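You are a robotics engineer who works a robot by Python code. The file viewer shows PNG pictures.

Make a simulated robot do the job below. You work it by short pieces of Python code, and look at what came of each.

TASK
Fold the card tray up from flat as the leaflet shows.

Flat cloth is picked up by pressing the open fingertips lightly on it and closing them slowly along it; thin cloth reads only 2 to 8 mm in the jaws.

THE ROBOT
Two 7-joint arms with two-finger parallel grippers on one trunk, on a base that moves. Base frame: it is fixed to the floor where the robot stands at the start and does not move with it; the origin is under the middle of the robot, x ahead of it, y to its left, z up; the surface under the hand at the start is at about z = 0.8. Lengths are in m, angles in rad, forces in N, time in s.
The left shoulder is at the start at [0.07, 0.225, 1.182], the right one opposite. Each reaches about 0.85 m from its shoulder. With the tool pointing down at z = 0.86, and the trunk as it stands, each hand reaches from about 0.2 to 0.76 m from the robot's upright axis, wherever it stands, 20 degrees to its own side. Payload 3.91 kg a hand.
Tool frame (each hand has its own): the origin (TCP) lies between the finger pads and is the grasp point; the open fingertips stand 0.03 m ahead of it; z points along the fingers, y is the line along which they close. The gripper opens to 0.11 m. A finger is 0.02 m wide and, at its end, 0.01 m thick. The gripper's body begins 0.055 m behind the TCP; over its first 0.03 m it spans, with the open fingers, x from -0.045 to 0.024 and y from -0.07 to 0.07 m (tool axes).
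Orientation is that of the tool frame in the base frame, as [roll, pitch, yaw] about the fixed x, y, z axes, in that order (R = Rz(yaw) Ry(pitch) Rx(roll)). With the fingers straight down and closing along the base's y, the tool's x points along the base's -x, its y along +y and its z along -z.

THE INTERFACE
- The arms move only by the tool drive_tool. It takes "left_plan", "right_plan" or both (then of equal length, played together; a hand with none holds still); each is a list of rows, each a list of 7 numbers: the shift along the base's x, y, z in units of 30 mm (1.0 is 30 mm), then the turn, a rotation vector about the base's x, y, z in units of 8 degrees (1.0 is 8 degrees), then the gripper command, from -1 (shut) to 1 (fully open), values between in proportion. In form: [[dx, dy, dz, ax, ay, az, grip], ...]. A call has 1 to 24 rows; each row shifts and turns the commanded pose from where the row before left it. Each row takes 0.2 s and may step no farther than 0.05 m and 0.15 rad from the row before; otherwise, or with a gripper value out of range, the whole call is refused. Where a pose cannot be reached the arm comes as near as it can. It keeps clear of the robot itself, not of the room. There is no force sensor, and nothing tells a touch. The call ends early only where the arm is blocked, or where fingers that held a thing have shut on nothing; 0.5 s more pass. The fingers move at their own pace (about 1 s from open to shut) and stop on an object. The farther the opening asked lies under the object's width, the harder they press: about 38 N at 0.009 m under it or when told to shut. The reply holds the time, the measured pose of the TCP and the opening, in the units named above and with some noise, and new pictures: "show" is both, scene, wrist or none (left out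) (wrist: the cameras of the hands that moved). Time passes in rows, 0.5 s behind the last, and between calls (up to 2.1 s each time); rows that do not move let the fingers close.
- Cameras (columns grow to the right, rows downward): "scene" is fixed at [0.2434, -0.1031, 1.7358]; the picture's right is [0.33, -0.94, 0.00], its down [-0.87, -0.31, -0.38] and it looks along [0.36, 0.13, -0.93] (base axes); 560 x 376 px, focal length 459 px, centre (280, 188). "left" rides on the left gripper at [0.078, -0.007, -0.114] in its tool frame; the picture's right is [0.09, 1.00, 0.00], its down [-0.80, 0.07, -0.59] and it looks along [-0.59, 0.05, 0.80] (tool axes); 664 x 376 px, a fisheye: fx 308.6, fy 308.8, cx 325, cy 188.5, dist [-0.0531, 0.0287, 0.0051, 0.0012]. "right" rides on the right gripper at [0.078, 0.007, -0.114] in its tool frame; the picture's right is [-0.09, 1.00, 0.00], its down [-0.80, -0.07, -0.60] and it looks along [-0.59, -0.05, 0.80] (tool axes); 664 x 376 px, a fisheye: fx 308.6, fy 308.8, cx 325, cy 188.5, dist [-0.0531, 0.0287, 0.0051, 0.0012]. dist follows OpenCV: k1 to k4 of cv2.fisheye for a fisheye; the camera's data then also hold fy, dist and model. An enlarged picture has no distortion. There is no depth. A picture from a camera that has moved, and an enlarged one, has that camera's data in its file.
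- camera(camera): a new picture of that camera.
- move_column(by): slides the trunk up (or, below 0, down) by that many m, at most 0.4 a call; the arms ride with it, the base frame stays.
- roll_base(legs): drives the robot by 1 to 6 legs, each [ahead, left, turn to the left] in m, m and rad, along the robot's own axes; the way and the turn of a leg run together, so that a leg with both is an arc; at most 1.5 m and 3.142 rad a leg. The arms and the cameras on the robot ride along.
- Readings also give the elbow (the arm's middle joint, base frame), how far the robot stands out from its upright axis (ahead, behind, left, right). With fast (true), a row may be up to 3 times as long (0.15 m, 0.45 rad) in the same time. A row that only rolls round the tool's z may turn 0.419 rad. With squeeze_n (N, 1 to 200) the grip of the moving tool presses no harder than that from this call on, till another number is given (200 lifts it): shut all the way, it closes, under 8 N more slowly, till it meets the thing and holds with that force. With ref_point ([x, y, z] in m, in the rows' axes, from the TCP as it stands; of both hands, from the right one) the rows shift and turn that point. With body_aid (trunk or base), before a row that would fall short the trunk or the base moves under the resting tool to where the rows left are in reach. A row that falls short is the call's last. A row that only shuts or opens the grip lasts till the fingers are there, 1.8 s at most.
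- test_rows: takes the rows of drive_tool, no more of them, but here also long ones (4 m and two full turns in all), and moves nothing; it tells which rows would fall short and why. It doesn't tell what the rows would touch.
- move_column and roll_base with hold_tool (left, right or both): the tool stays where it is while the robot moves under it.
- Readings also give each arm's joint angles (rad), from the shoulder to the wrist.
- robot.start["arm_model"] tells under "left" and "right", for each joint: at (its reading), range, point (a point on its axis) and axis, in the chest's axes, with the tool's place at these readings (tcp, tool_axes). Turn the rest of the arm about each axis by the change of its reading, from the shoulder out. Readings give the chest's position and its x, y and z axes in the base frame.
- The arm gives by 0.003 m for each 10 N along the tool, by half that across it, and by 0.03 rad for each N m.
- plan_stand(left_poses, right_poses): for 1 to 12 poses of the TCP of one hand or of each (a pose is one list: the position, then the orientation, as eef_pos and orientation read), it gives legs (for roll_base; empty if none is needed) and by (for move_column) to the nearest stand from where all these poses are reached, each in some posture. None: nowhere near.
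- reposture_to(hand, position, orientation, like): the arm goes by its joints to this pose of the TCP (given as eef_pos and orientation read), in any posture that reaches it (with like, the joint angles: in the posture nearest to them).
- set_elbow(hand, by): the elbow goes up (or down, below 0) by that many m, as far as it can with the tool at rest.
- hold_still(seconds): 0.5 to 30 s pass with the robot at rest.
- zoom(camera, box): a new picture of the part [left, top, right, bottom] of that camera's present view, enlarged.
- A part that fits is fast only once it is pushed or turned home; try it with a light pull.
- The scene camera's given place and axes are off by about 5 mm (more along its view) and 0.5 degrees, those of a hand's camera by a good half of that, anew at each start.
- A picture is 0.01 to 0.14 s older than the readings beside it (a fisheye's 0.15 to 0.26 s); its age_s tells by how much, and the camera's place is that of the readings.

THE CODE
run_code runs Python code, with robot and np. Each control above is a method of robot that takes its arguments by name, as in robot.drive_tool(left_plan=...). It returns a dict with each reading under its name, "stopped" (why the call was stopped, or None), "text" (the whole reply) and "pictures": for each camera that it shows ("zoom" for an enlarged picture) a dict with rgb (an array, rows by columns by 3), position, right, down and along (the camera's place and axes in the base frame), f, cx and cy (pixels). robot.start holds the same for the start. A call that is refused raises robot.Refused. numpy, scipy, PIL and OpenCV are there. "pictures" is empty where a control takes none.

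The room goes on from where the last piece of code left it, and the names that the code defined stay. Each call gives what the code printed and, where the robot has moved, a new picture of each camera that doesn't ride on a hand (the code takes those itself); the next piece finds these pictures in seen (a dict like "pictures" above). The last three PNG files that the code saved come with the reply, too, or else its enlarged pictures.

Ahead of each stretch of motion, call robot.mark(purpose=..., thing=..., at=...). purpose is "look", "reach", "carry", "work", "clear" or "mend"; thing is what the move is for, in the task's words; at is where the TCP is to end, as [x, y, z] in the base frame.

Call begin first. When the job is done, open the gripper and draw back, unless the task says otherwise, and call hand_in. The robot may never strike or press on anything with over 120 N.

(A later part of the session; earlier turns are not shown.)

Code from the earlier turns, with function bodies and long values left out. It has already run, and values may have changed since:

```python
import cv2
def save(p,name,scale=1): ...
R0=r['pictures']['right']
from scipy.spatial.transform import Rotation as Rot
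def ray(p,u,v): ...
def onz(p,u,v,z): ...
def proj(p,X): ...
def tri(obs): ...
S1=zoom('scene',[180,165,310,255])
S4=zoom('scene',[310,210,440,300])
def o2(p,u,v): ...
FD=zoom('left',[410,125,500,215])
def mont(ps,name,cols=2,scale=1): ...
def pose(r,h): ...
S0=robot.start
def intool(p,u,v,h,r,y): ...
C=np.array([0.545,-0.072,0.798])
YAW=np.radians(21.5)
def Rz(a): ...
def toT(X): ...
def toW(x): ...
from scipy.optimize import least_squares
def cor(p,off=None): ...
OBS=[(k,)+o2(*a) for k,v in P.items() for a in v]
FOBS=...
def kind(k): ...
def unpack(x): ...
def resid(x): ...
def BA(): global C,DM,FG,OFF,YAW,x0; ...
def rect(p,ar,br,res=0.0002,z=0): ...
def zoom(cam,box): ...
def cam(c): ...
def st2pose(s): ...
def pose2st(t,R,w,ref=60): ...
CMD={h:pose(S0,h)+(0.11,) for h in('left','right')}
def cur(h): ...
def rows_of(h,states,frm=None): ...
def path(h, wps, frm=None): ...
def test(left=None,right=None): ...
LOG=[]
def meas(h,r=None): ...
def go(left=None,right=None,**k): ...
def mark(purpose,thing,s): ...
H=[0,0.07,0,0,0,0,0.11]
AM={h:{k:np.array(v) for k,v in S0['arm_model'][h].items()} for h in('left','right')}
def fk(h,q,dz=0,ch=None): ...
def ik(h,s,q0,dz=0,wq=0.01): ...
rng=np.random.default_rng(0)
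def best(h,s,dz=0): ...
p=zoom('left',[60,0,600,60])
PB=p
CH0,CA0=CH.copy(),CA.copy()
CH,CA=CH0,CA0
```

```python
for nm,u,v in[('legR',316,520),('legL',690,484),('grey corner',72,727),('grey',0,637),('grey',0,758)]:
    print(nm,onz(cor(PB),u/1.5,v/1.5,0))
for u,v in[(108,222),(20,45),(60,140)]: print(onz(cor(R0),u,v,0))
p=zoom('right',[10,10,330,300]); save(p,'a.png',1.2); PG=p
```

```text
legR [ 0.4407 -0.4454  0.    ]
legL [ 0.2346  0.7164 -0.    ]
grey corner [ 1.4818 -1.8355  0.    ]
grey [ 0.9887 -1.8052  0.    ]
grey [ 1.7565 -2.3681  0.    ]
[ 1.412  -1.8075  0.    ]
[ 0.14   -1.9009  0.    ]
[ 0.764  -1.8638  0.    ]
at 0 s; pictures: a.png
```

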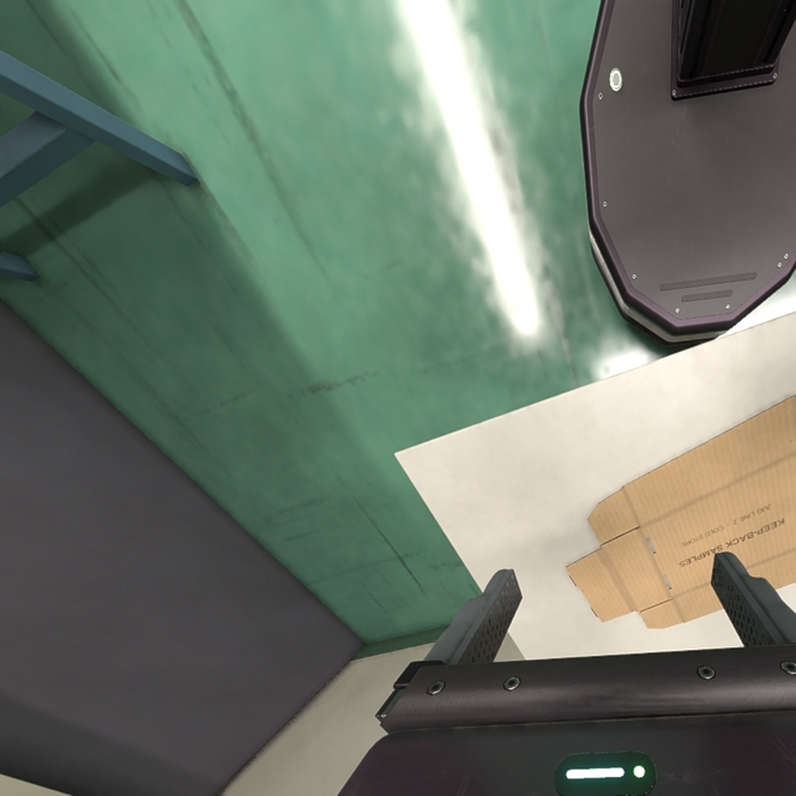

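```python
X=onz(cor(PG),195/1.2,182/1.2,0); print('other frame',X)
assert X[1]<-1.0
th=np.radians(14); d=np.array([0.092,-0.19,0]); v=Rz(-th/2)@d/np.sinc(th/2/np.pi)
robot.mark(purpose='reach',thing='card tray',at=[float(x) for x in d+Rz(th)@CMD['right'][0]])
r=robot.roll_base(legs=[[float(v[0]),float(v[1]),float(th)]]); LOG.append(r); print(r['text'])
def sync(hs=('left','right')):
    global CH,CA
    r=LOG[-1]
    for h in hs: CMD[h]=pose(r,h)+(CMD[h][2],)
    CH=np.array(r['chest position']); CA=np.array(r['chest axes']).T
sync(); print(cur('left'),cur('right'))
test(right=[[0,-0.09,0.05,0,0,0,0.11],[0,-0.09,-0.007,0,0,0,0.11]])
test(left=[[-0.10,0.085,0.05,90,-3,0,0.07],[-0.10,0.085,0.0,90,-3,0,0.07],[-0.06,0.085,0.055,90,-3,0,0.07],[-0.015,0.085,0.04,90,-3,0,0.07],[0,0.085,0.08,90,0,0,0.07],[0.10,0.085,0.08,90,3,0,0.07],[0.10,0.085,0.0,90,3,0,0.07],[0.015,0.085,0.04,90,3,0,0.07],[0.09,0.16,0.02,90,0,0,0.0],[0.0,0.23,0.0,180,0,4,0.04]])
print(best('right',[0,-0.09,0.1,0,0,0,0.11]))
```

```text
other frame [-0.1665 -1.2413  0.    ]
time_s: 2.3
left_eef_pos: [0.3582, -0.0369, 1.0717]
left_orientation: [3.139, -0.004, -2.897]
left_grip_width: 0.1104
left_joint angles: [2.206, 0.6, -1.539, 2.354, -1.459, 0.646, -2.913]
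left_elbow: [0.2676, 0.2472, 1.3362]
right_eef_pos: [0.5893, -0.3115, 1.0989]
right_orientation: [-3.141, -0.002, -2.898]
right_grip_width: 0.11
right_joint angles: [-0.408, 2.55, 0.609, 1.908, -1.159, 0.785, 2.592]
right_elbow: [0.3676, -0.5188, 1.4101]
trunk travel left (down, up): [-0.677, 0.263]
robot x, y, heading: [0.0915, -0.188, 0.245]
stands out: [0.506, 0.265, 0.44, 0.463]
chest position: [0.0956, -0.1891, 1.1827]
chest axes: [[0.9704, 0.2417, -0.0036], [-0.2417, 0.9704, 0.0006], [0.0036, 0.0002, 1.0]]
[-0.1624  0.107   0.2416 -7.6816  0.2073 -0.1778  0.11  ] [-0.0491 -0.2337  0.2688 -7.7386  0.1181  0.0182  0.11  ]
right_plan 2 max step 0.26630547875492616 0.1350797423164809
right hand would fall short: row 1, 2 (row 1: joint 1, 2 at its end (1 is at the shoulder); short by 0.089 m and 0.035 rad; another posture of the arm reaches the last pose; with body_aid the robot looks for a place from which the rows are in reach)
left_plan 10 max step 0.202179853295842 1.7056337523732195
every row is in reach
(np.float64(0.27214382101309553), array([ 1.9696,  0.3891, -2.0615,  1.7047, -1.1939,  0.321 ,  2.7218]))
at 2 s; pictures: scene
```

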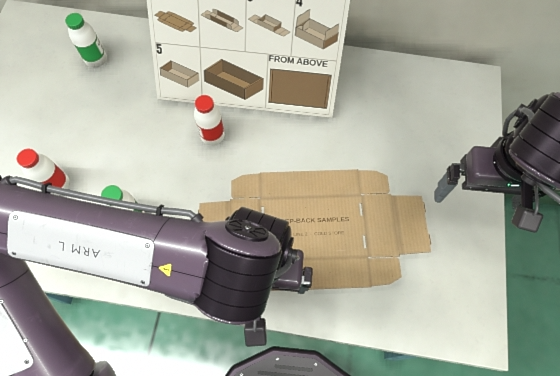

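```python
sR=[0,-0.09,0.10,0,0,0,0.11]
qt,e=ik('right',sR,np.array([2.0,0.36,-2.15,1.7,-1.12,0.37,2.75])); print(qt,e)
q0=np.array(LOG[-1]['right_joint angles'])
for f in np.linspace(0,1,11):
    t,R,pts,_=fk('right',q0+(qt-q0)*f); print(round(f,1),toT(t),R[:,2],toT(pts[3]),toT(pts[4]))
t,R,pts,_=fk('left',np.array(LOG[-1]['left_joint angles'])); print(toT(t),toT(pts[4]))
```

```text
[ 2.0245  0.3629 -2.1352  1.7183 -1.1224  0.3618  2.753 ] 2.224656712918624e-06
0.0 [-0.053  -0.2326  0.3012] [ 0.0018 -0.0006 -1.    ] [-0.333  -0.3409  0.6106] [-0.0943 -0.1986  0.5442]
0.1 [-0.0654 -0.3285  0.3212] [ 0.0979  0.1379 -0.9856] [-0.4029 -0.387   0.5883] [-0.1291 -0.3094  0.5626]
0.2 [-0.087  -0.3877  0.3042] [ 0.1566  0.2969 -0.942 ] [-0.454  -0.424   0.5395] [-0.1695 -0.3976  0.5422]
0.3 [-0.0942 -0.4012  0.2612] [ 0.1684  0.4636 -0.87  ] [-0.4758 -0.4508  0.4754] [-0.1905 -0.4513  0.4903]
0.4 [-0.0794 -0.3688  0.2133] [ 0.1227  0.6126 -0.7809] [-0.4642 -0.466   0.4107] [-0.1791 -0.4638  0.4279]
0.5 [-0.052  -0.3001  0.1782] [ 0.019   0.7121 -0.702 ] [-0.4228 -0.4687  0.36  ] [-0.1395 -0.4354  0.3775]
0.6 [-0.0286 -0.2125  0.1604] [-0.1204  0.7334 -0.6692] [-0.3611 -0.4583  0.3348] [-0.089  -0.3732  0.3525]
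0.7 [-0.0202 -0.1288  0.1517] [-0.2466  0.661  -0.7088] [-0.2931 -0.4346  0.3403] [-0.0469 -0.2903  0.352 ]
0.8 [-0.0231 -0.0714  0.141 ] [-0.2956  0.4984 -0.8151] [-0.2331 -0.3984  0.3751] [-0.0246 -0.2033  0.3648]
0.9 [-0.0215 -0.0569  0.1282] [-0.2159  0.267  -0.9392] [-0.1928 -0.3508  0.4317] [-0.0207 -0.129   0.3787]
1.0 [ 0.   -0.09  0.13] [ 0.  0. -1.] [-0.1796 -0.2939  0.4987] [-0.0245 -0.0799  0.3902]
[-0.166   0.1079  0.2732] [-0.2081  0.1235  0.5232]
at 2 s; pictures: none, as the robot has not moved
```

```python
sR=[0,-0.09,0.08,0,0,0,0.11]
qt,e=ik('right',sR,np.array([1.98,0.36,-2.15,1.7,-1.1,0.35,2.75]))
mark('reach','card tray floor',[0,-0.09,0,0,0,0,0.11])
t,R,_=st2pose(sR)
r=robot.reposture_to(hand='right',position=t.tolist(),orientation=Rot.from_matrix(R).as_euler('xyz').tolist(),like=qt.tolist()); LOG.append(r); print(r['text'])
CMD['right']=st2pose(sR); print(meas('right'),meas('left'))
R1=zoom('right',[120,0,540,250]); save(R1,'a.png',2); RD1=r
test(left=[[-0.10,0.085,0.05,90,-3,0,0.07],[-0.10,0.085,0.0,90,-3,0,0.07],[-0.06,0.085,0.055,90,-3,0,0.07],[-0.015,0.085,0.04,90,-3,0,0.07],[0,0.085,0.08,90,0,0,0.07],[0.10,0.085,0.08,90,3,0,0.07],[0.10,0.085,0.0,90,3,0,0.07],[0.015,0.085,0.04,90,3,0,0.07]]+[[0,b,0.04,90,0,0,0.07] for b in(.07,.06,.05,.04,.03,.02,0)],right=[[0,-0.09,-0.005,0,0,0,0.11]])
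```

```text
time_s: 8.6
left_eef_pos: [0.3585, -0.0363, 1.0717]
left_orientation: [3.141, -0.004, -2.897]
left_grip_width: 0.1104
left_joint angles: [2.204, 0.602, -1.539, 2.358, -1.459, 0.644, -2.911]
left_elbow: [0.2733, 0.2449, 1.3385]
right_eef_pos: [0.5817, -0.16, 0.9103]
right_orientation: [3.14, -0.003, -2.766]
right_grip_width: 0.11
right_joint angles: [1.943, 0.389, -2.082, 1.717, -1.161, 0.286, 2.737]
right_elbow: [0.4971, -0.4208, 1.2749]
trunk travel left (down, up): [-0.677, 0.263]
robot x, y, heading: [0.0914, -0.1879, 0.245]
stands out: [0.529, 0.265, 0.441, 0.396]
chest position: [0.0955, -0.1875, 1.1833]
chest axes: [[0.9703, 0.2418, -0.0039], [-0.2418, 0.9703, -0.0002], [0.0038, 0.0011, 1.0]]
[-0.0002 -0.0901  0.0802 -0.1757  0.1716 -0.0918  0.11  ] [-0.1619  0.1073  0.2416 -7.6814  0.2226 -0.0643  0.1104]
left_plan 15 max step 0.202179853295842 1.7056337523732195
right_plan 15 max step 0.08499999999999996 0.0
left hand would fall short: row 11, 12, 13, 14, 15 (row 11: the arm would meet the other arm; short by 0.005 m and 0.0 rad; the last pose is in reach with the trunk moved by -0.25 m; with body_aid the robot looks for a place from which the rows are in reach)
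at 9 s; pictures: scene, a.png
```

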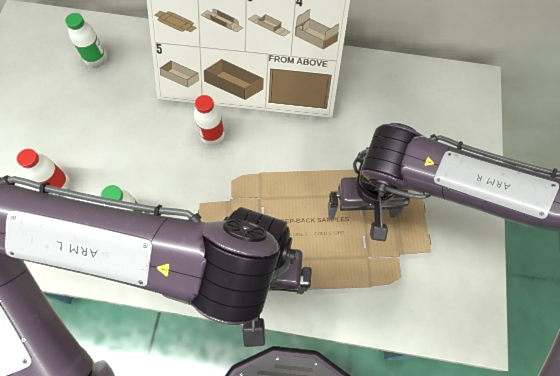

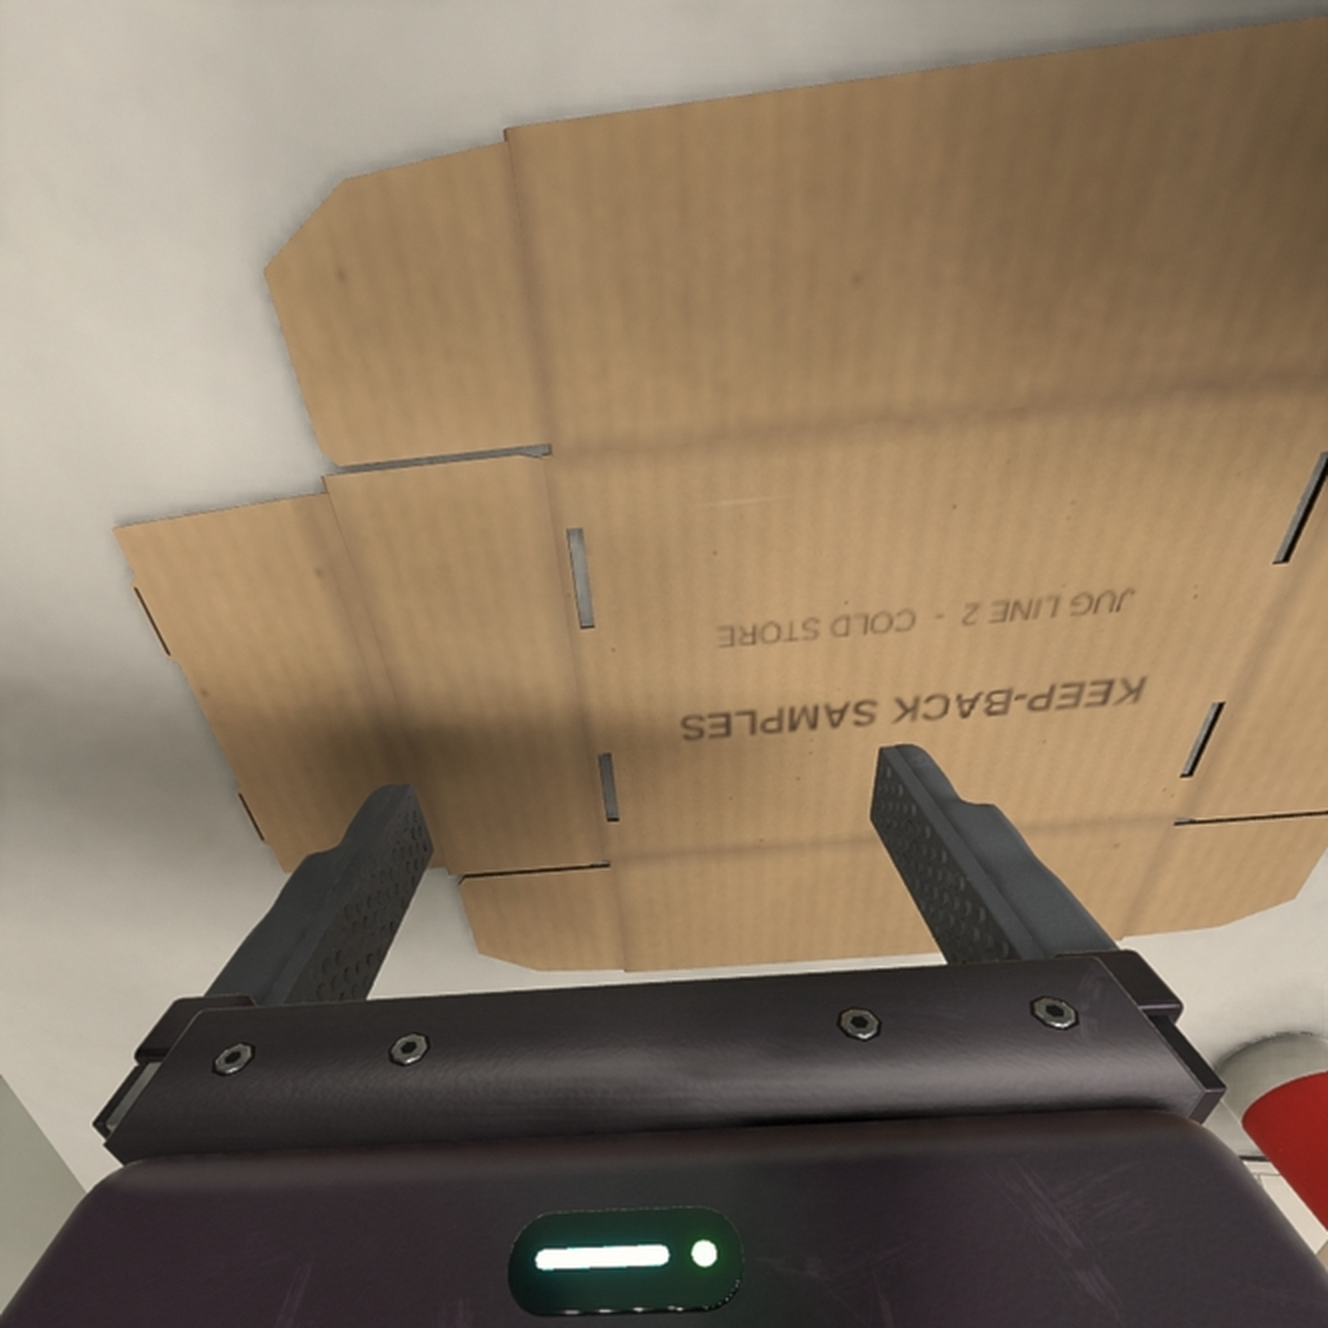

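```python
for k,u,v in [('wallNR',504,128),('earNR1',346,179),('earNR2',264,270),('endNR',323,476),('inNR',113,528),('slotNR',581.7,580.5),('slotFR',609.3,788),('endFR',449,875),('earFR2',480,954),('earFR1',540,970),('wallFR',625,972),('slotFL',1202,740.5),('wallFL',1122,940),('earFL1',1220,926),('earFL2',1293,900)]:
    print(k,toT(onz(cor(R1),u/2-.25,v/2-.25,C[2])))
    OBS.append((k,)+o2(R1,u,v))
BA()
print(cur('left'),cur('right'))
```

```text
wallNR [-0.1323 -0.1099  0.    ]
earNR1 [-0.1277 -0.1487  0.    ]
earNR2 [-0.1142 -0.1747  0.    ]
endNR [-0.0702 -0.1765  0.    ]
inNR [-0.063  -0.2445  0.    ]
slotNR [-0.0356 -0.106   0.    ]
slotFR [ 0.0378 -0.1061  0.    ]
endFR [ 0.0721 -0.1773  0.    ]
earFR2 [ 0.1167 -0.1748  0.    ]
earFR1 [ 0.129  -0.1494  0.    ]
wallFR [ 0.1338 -0.1102  0.    ]
slotFL [0.0381 0.1097 0.    ]
wallFL [0.1343 0.113  0.    ]
earFL1 [0.1297 0.1531 0.    ]
earFL2 [0.1175 0.1779 0.    ]
rms 0.5672412383077856 max 2.9627399989247403
{'scene': array([-0.0007,  0.0003, -0.0056,  0.003 ,  0.0046, -0.0045]), 'left': array([-0.0033,  0.0007, -0.0002, -0.0069, -0.0005, -0.0061]), 'right': array([-0.0018, -0.0016, -0.0038,  0.0001, -0.0008,  0.0003])}
C [ 0.5464 -0.0753  0.8052] [0.0005 0.0003 0.0016] 21.749243874544835 0.08946844934410605
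{'wall': array([0.1315, 0.1104]), 'ear1': array([0.1271, 0.1493]), 'ear2': array([0.114 , 0.1744]), 'end': array([0.0701, 0.1767]), 'in': array([0.0631, 0.2434]), 'slot': array([0.0364, 0.1066])} [0.0098 0.0014 0.0295] [0.0002 0.0004 0.0014]
[-0.1607  0.1055  0.2365 -7.7354  0.2071 -0.178   0.11  ] [ 0.0015 -0.0916  0.0749 -0.0538  0.     -0.      0.11  ]
at 9 s; pictures: none, as the robot has not moved
```

```python
C[2]=0.803
def wallst(sg,ae,ze,b=0.08,w=0.09,phi=3):
    f=np.radians(phi); return [sg*(ae-w/2*np.cos(f)),b,ze+w/2*np.sin(f),90,sg*phi,0,w]
L=path('left',[(18,wallst(-1,0.138,0.008))])
Rr=path('right',[(9,[0,-0.08,0.008,0,0,0,0.11]),(6,[0,-0.08,-0.003,0,0,0,0.11])])
test(left=L,right=Rr)
mark('reach','card tray: near long wall',L[-1])
r=go(left=L,right=Rr)
L1=zoom('left',[120,0,540,250]); save(L1,'a.png',2)
R2=zoom('right',[120,0,540,250]); save(R2,'b.png',2); RD2=r
```

```text
left_plan 18 max step 0.019840493635182557 0.1416484672857591
right_plan 18 max step 0.010946960678648468 0.00015585754679721
every row is in reach
t 13.2 chest [0.0956, -0.1878, 1.1838]
left cmd [-0.0931  0.08    0.0104 90.     -3.      0.      0.09  ] 
   meas-cmd [-0.0028  0.0013 -0.0012  0.0703  0.0439  0.0537  0.0008] q [1.794, 0.382, -2.077, 2.077, -1.115, -0.068, -1.365]
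right cmd [ 0.    -0.08  -0.003  0.     0.    -0.     0.11 ] 
   meas-cmd [ 0.0001  0.0015  0.0029 -0.1148  0.1145 -0.0342  0.    ] q [1.759, 0.33, -2.112, 1.627, -1.082, 0.15, 2.724]
at 13 s; pictures: scene, a.png, b.png
```

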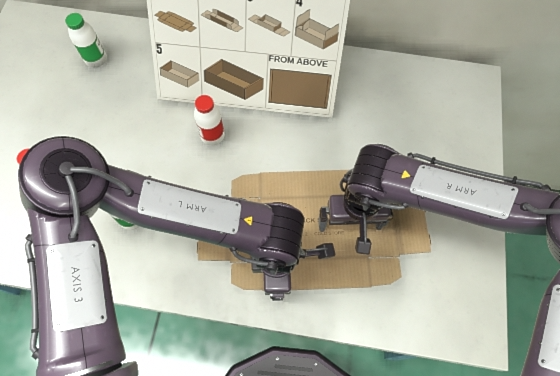

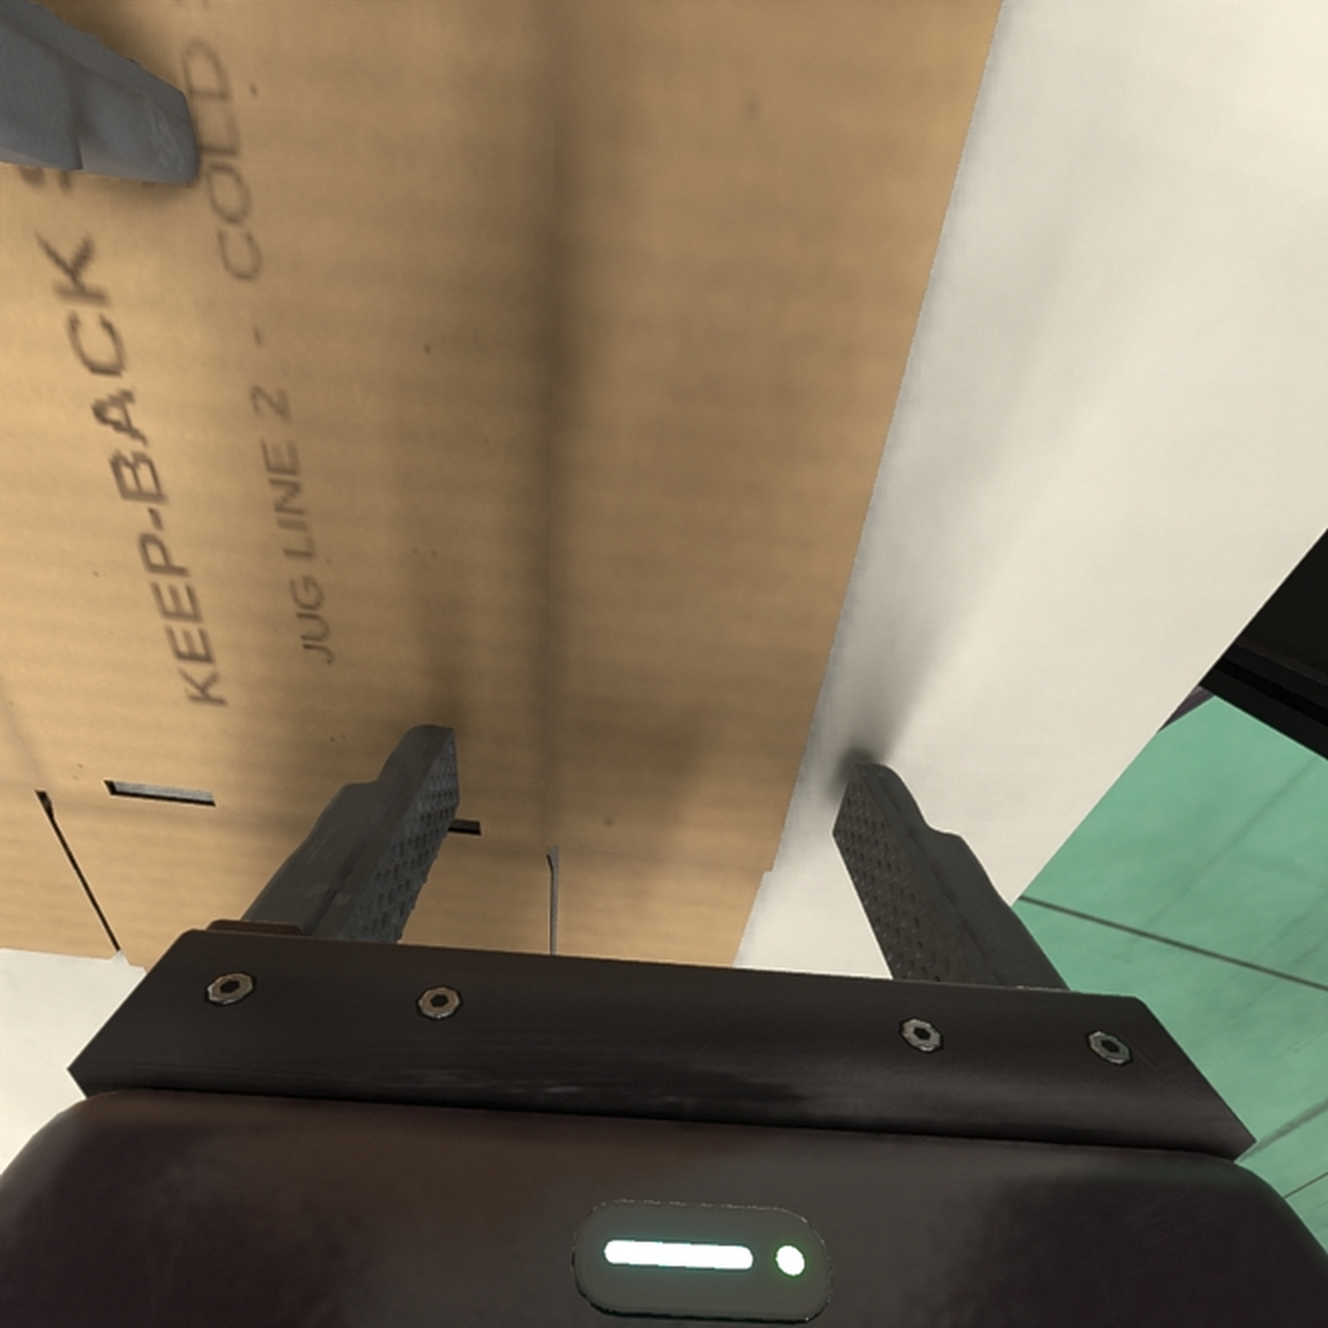

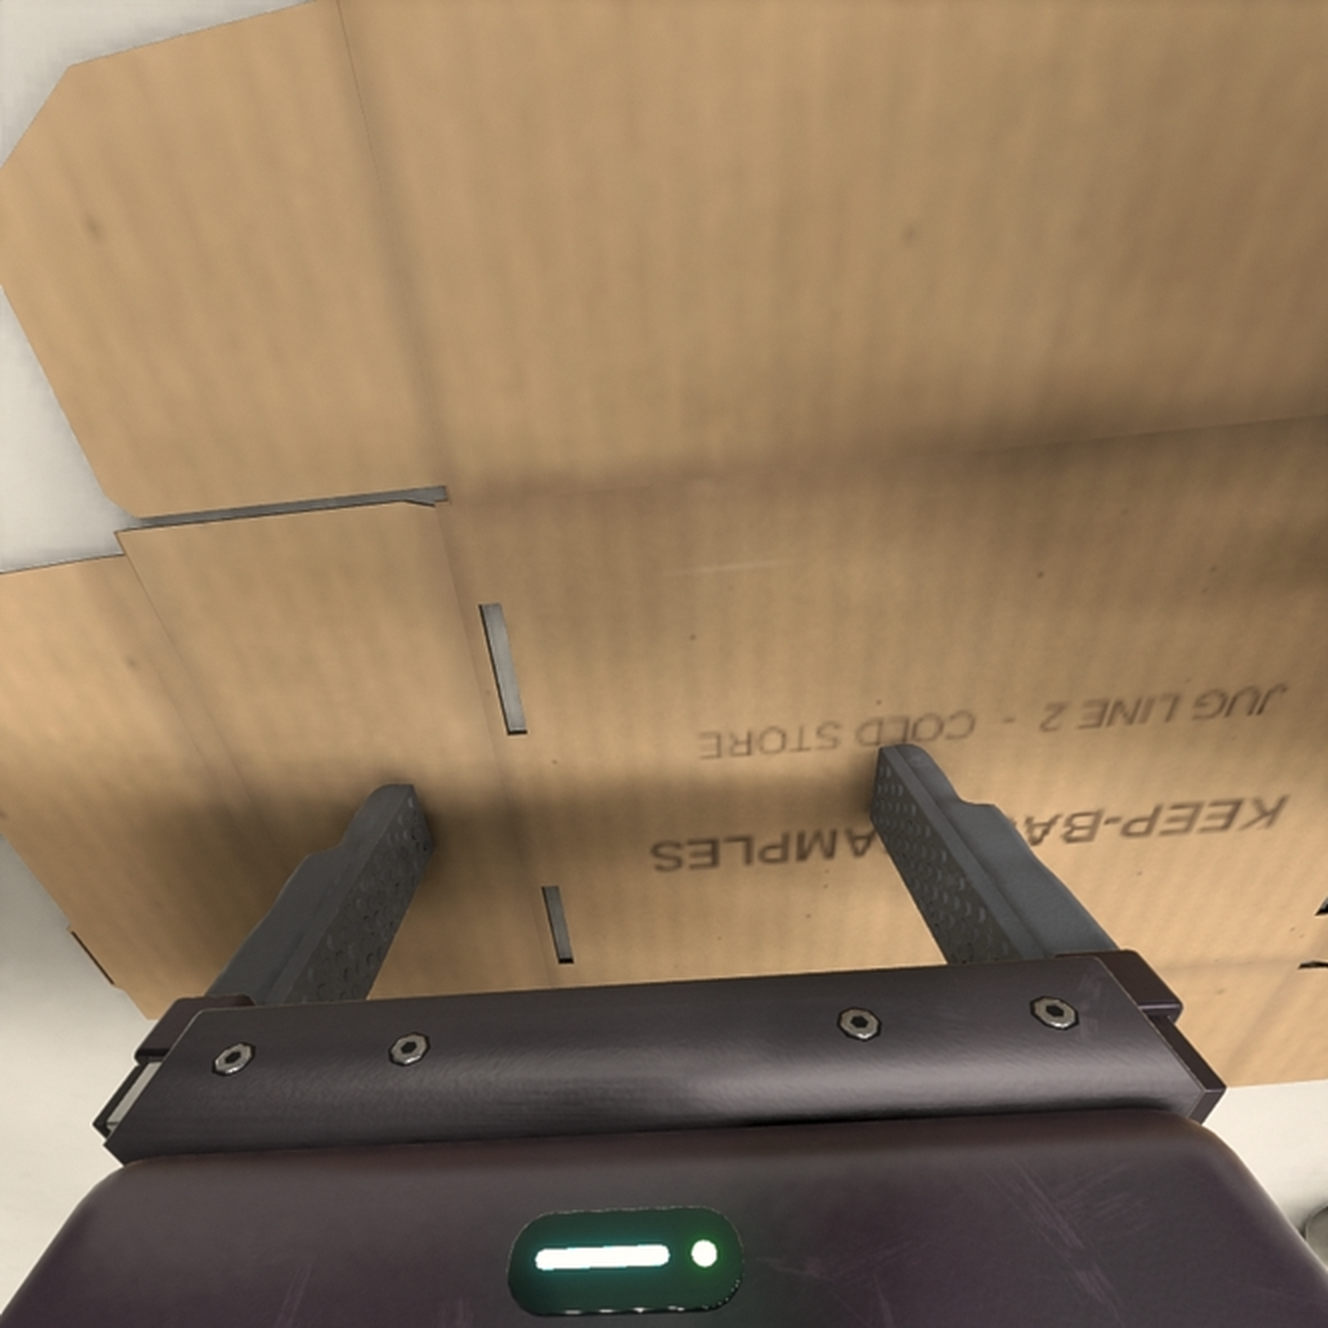

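```python
new=[('wallNL',L1,772,871),('slotFL',L1,160.5,793),('endFL',L1,131,965),('slotNR',R2,503,671),('slotFR',R2,558,926),('endNR',R2,115,533),('earNR1',R2,70,66)]
for k,p,u,v in new:
    print(k,toT(onz(cor(p),u/2-.25,v/2-.25,C[2]))); OBS.append((k,)+o2(p,u,v))
FOBS+=[o2(L1,855,765)+('left',RD2,1,1),o2(L1,833,834)+('left',RD2,-1,1),o2(L1,455,728)+('left',RD2,1,-1),o2(L1,459,808)+('left',RD2,-1,-1)]
resid0=resid
def resid(x): return np.r_[resid0(x),(x[20]+x[36]-0.833)/0.0005]
BA()
for u,v in[(772,871),(1002,0),(800,765)]: print('edge',toT(onz(cor(L1),u/2-.25,v/2-.25,C[2])))
print(meas('left'),meas('right'))
for u,v in[(855,765),(833,834)]: print('pad',toT(onz(cor(L1),u/2-.25,v/2-.25,C[2]+0.0068)))
```

```text
wallNL [-0.1311  0.108   0.    ]
slotFL [0.0399 0.1041 0.    ]
endFL [0.074 0.175 0.   ]
slotNR [-0.0353 -0.1084  0.    ]
slotFR [ 0.0388 -0.1084  0.    ]
endNR [-0.0692 -0.179   0.    ]
earNR1 [-0.127  -0.1518  0.    ]
rms 0.784332822948133 max 3.1900107047903856
{'scene': array([ 0.0013,  0.0023, -0.0028,  0.0055,  0.0035, -0.0056]), 'left': array([-0.0019,  0.002 ,  0.0027, -0.0045, -0.0053, -0.0094]), 'right': array([-0.0021, -0.0017, -0.0018, -0.0014, -0.0005, -0.0005])}
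C [ 0.5479 -0.0758  0.804 ] [0.0002 0.0002 0.0014] 21.82865502498132 0.07075002644717004
{'wall': array([0.1315, 0.1101]), 'ear1': array([0.1269, 0.1491]), 'ear2': array([0.1139, 0.1741]), 'end': array([0.07  , 0.1763]), 'in': array([0.063 , 0.2431]), 'slot': array([0.0364, 0.1065])} [0.0097 0.0007 0.0287] [0.0002 0.0002 0.0014]
edge [-0.1319  0.1093  0.    ]
edge [-0.1322 -0.0419  0.    ]
edge [-0.132   0.0768  0.    ]
[-0.0969  0.0824  0.0081 89.9908 -2.956   0.0578  0.0908] [-0.0012 -0.0775 -0.0011 -0.1942  0.1145 -0.0343  0.11  ]
pad [-0.1429  0.0721  0.0068]
pad [-0.1429  0.0914  0.0068]
at 13 s; pictures: none, as the robot has not moved
```

```python
TIP=0.029; C[2]=0.804
sync(['left']); print(cur('left'),cur('right'))
sH=cur('right').copy(); sH[2]-=0.004
L=path('left',[(4,wallst(-1,0.134,-0.003)),(4,wallst(-1,0.128,-0.003))])
Rr=path('right',[(3,sH)])
mark('reach','card tray: near long wall',L[-1])
r=go(left=L,right=Rr)
L2=zoom('left',[120,0,540,250]); save(L2,'a.png',2)
R3=zoom('right',[480,0,640,130]); save(R3,'b.png',1.5)
```

```text
[-0.097   0.0824  0.0091 89.9908 -2.956   0.0578  0.09  ] [-0.0013 -0.079  -0.003  -0.0794  0.     -0.      0.11  ]
t 15.0 chest [0.0943, -0.189, 1.184]
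left cmd [-0.0831  0.08   -0.0006 90.     -3.     -0.      0.09  ] 
   meas-cmd [-0.0013  0.0013  0.0013 -0.0718  0.3875 -0.1687  0.0015] q [1.775, 0.375, -2.091, 2.018, -1.098, -0.061, -1.417]
right cmd [-0.0013 -0.079  -0.007  -0.0794  0.     -0.      0.11  ] 
   meas-cmd [ 0.0007  0.0016  0.0069 -0.4014 -0.1133  0.1495  0.    ] q [1.756, 0.328, -2.112, 1.621, -1.082, 0.148, 2.724]
at 15 s; pictures: scene, a.png, b.png
```

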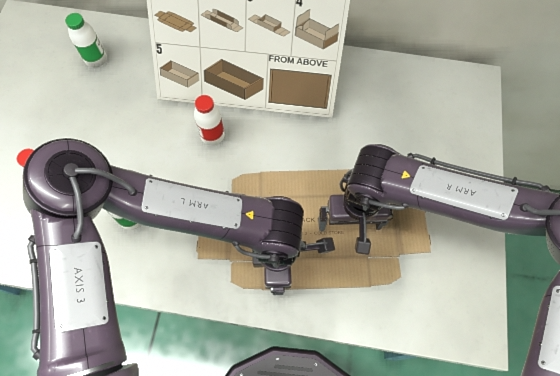

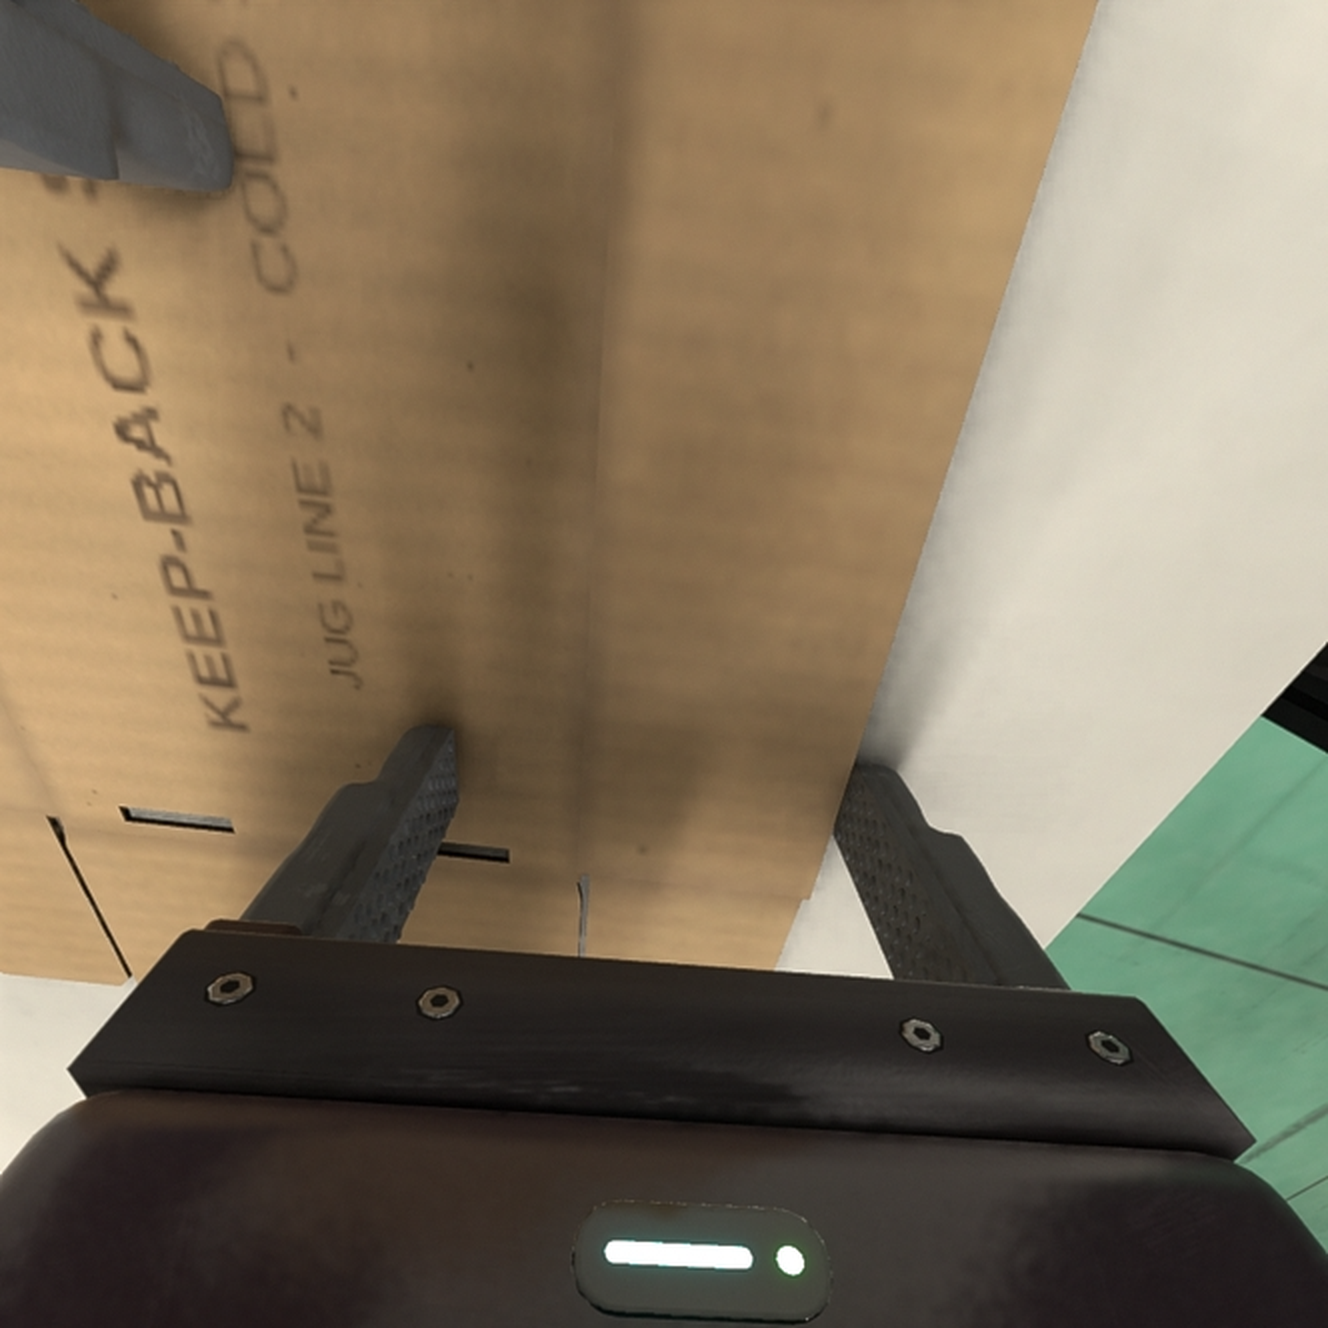

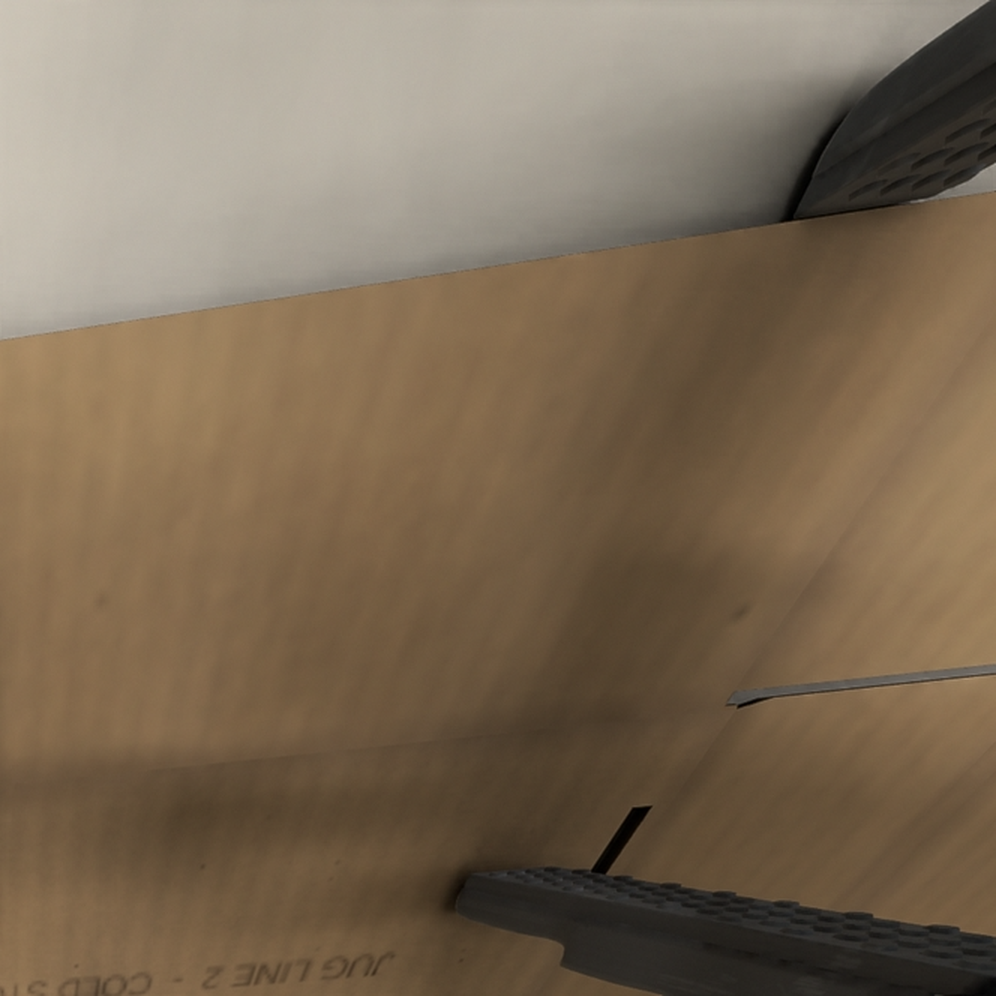

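```python
def zoomat(c,x,half):
    p=cam(c); u,v=proj(cor(p),toW(x))[0]; H_,W_=p['rgb'].shape[:2]
    hv=half if c!='scene' else half*376/560
    u=np.clip(u,half,W_-half); v=np.clip(v,hv,H_-hv)
    return zoom(c,[u-half,v-hv,u+half,v+hv])
for u,v in[(809,899),(1098,0)]: print('edge',toT(onz(cor(L2),u/2-.25,v/2-.25,C[2])))
A=zoomat('left',[-0.13,0.08,0],25); B=zoomat('right',[-0.13,0.08,0],20); B2=zoomat('right',[-0.04,0.08,0],20)
mont([A,B,B2,FD],'a.png')
```

```text
edge [-0.1276  0.1107  0.    ]
edge [-0.1292 -0.041   0.    ]
at 15 s; pictures: a.png
```

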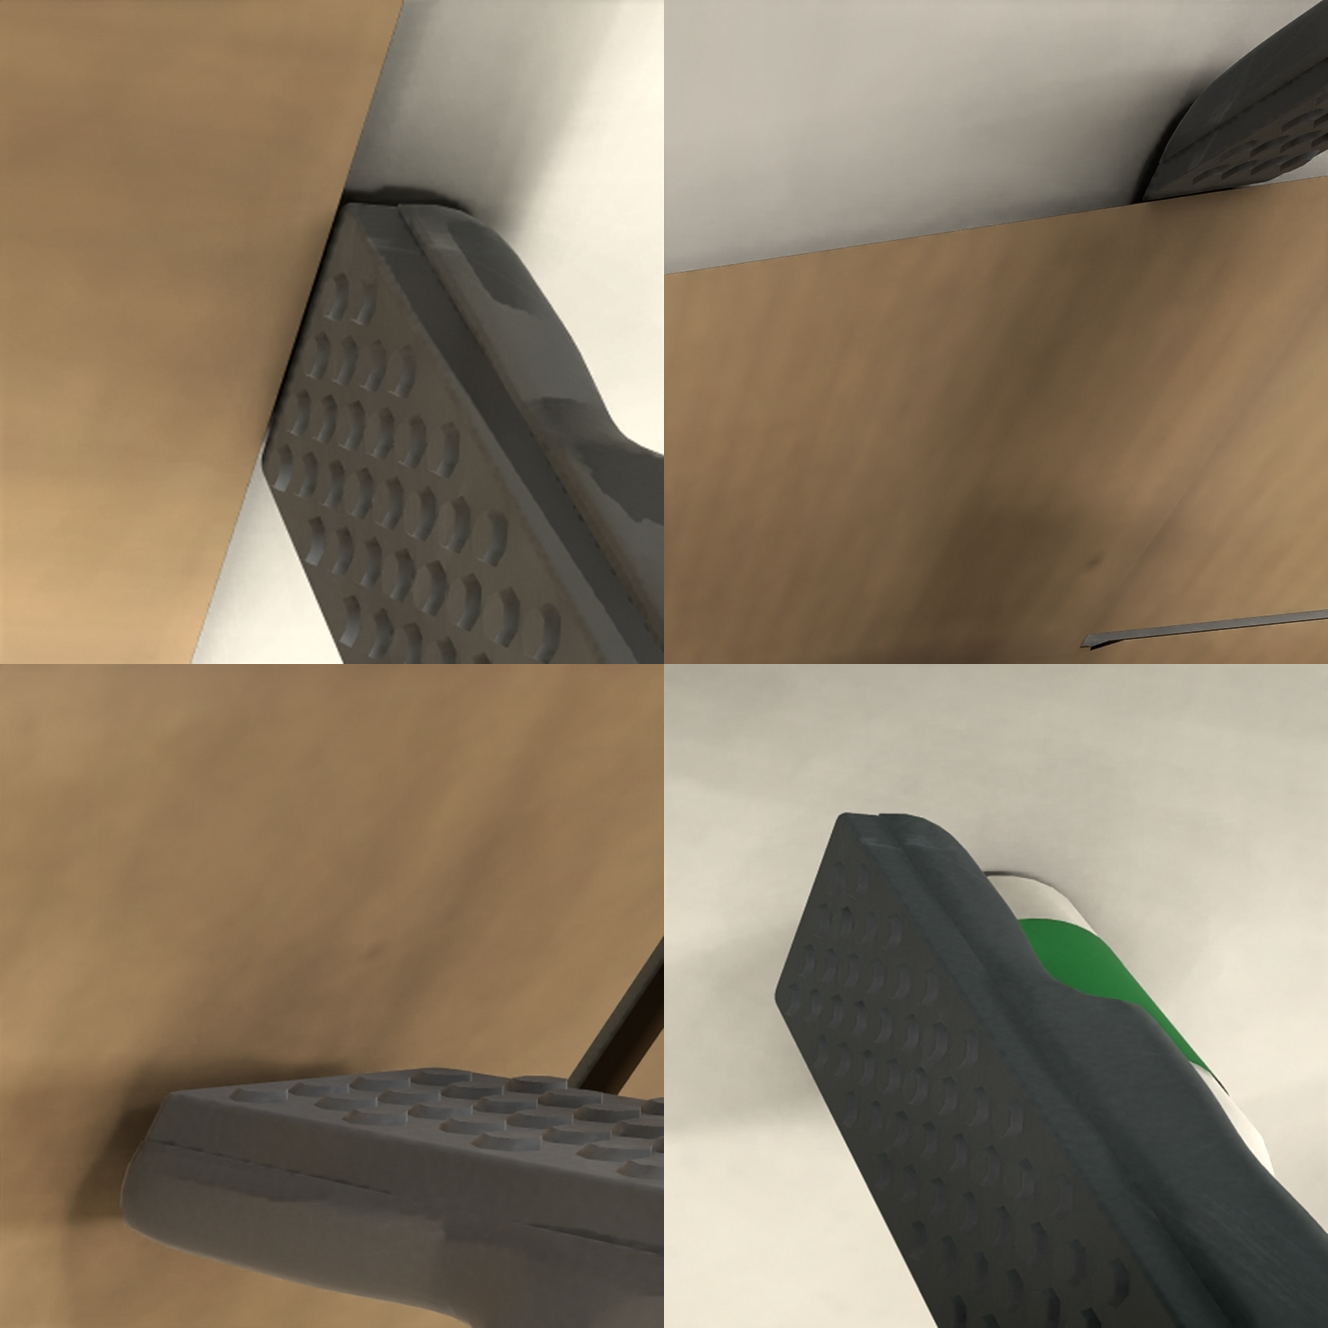

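```python
R4=zoom('right',[120,0,540,250])
def track(p0,p1,u,v,h=20,s=40):
    u=int(u);v=int(v); g=lambda p: cv2.cvtColor(p['rgb'],cv2.COLOR_RGB2GRAY)
    t=g(p0)[v-h:v+h,u-h:u+h]; x0_=max(u-h-s,0); y0_=max(v-h-s,0)
    m=cv2.matchTemplate(g(p1)[y0_:v+h+s,x0_:u+h+s],t,cv2.TM_CCOEFF_NORMED); _,sc,_,(x,y)=cv2.minMaxLoc(m)
    return x0_+x+h,y0_+y+h,round(sc,2)
for u,v in[(251,310),(279,470),(58,266),(220,248),(600,385)]:
    u1,v1,sc=track(R2,R4,u,v); print((u,v),(u1-u,v1-v),sc,toT(onz(cor(R4),u1,v1,C[2]))-toT(onz(cor(R2),u,v,C[2])))
S5=zoom('scene',[180,165,310,255]); S6=zoom('scene',[310,210,440,300])
for p0,p1,u,v in[(S1,S5,343,32),(S1,S5,224,65),(S4,S6,265,322),(S4,S6,345,310)]:
    u1,v1,sc=track(p0,p1,u,v); print((u,v),(u1-u,v1-v),sc,toT(onz(cor(p1),u1,v1,C[2])),toT(onz(cor(p1),u1,v1,C[2]))-toT(onz(cor(p0),u,v,C[2])))
```

```text
(251, 310) (0, 0) 0.99 [0.0008 0.0002 0.    ]
(279, 470) (0, 0) 0.99 [ 0.0007 -0.0003  0.    ]
(58, 266) (0, 0) 0.99 [0.0005 0.0008 0.    ]
(220, 248) (0, 0) 0.99 [0.0008 0.0004 0.    ]
(600, 385) (0, 0) 0.94 [ 0.0015 -0.0006  0.    ]
(343, 32) (1, -3) 0.99 [0.1328 0.1095 0.    ] [ 0.0017 -0.0006  0.    ]
(224, 65) (1, -4) 0.99 [0.1163 0.1731 0.    ] [ 0.0023 -0.0005  0.    ]
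(265, 322) (-2, -1) 0.98 [-0.1309 -0.1089  0.    ] [0.0005 0.0009 0.    ]
(345, 310) (-6, 0) 0.97 [-0.127  -0.1465  0.    ] [0.0001 0.0029 0.    ]
at 15 s; pictures: 054_zoom.png, 055_zoom.png, 056_zoom.png
```

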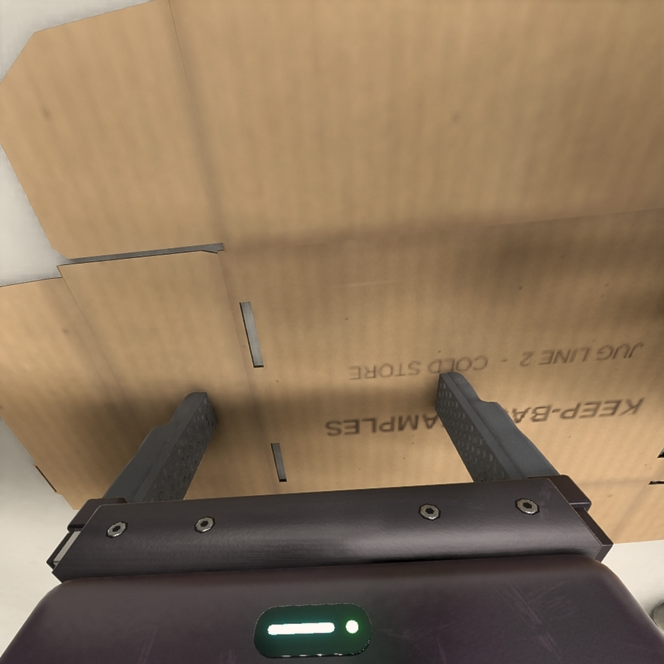

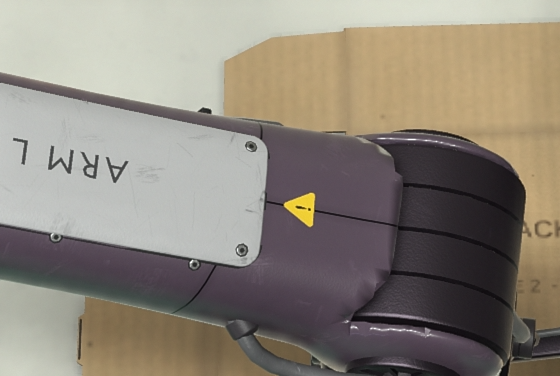

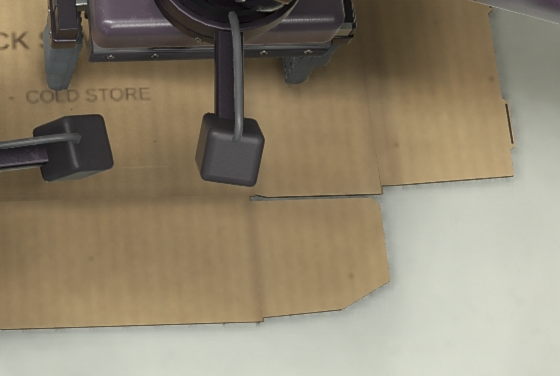

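```python
def arcst(sg,th,r):
    t=np.radians(th); return wallst(sg,0.069+r*np.cos(t)+0.0015*np.sin(t),-0.0015+r*np.sin(t)-0.0015*np.cos(t))
L=[arcst(-1,th,0.059) for th in(3,8,15,23,31,39,47,54,60,63)]
mark('work','card tray: near long wall',wallst(-1,0.058,0.04))
r=go(left=L)
def views(name='a.png'):
    global VL,VR
    VL=zoom('left',[90,0,570,250]); VR=zoom('right',[90,0,570,250]); mont([VL,VR],name)
views()
A=zoomat('left',[-0.097,0.08,0.05],40); B=zoomat('right',[-0.097,0.08,0.05],40); mont([A,B],'b.png')
```

```text
t 17.3 chest [0.0943, -0.1885, 1.1834]
left cmd [-0.0522  0.08    0.0527 90.     -3.     -0.      0.09  ] 
   meas-cmd [ 0.0023  0.0011  0.0019 -0.0679  0.1013  0.0034  0.0009] q [1.881, 0.419, -2.021, 1.988, -1.171, 0.08, -1.473]
right cmd [-0.0013 -0.079  -0.007  -0.0794  0.     -0.      0.11  ] 
   meas-cmd [ 0.0007  0.0016  0.0068 -0.4014 -0.1133  0.1495  0.    ] q [1.756, 0.328, -2.11, 1.623, -1.082, 0.147, 2.726]
at 17 s; pictures: scene, a.png, b.png
```

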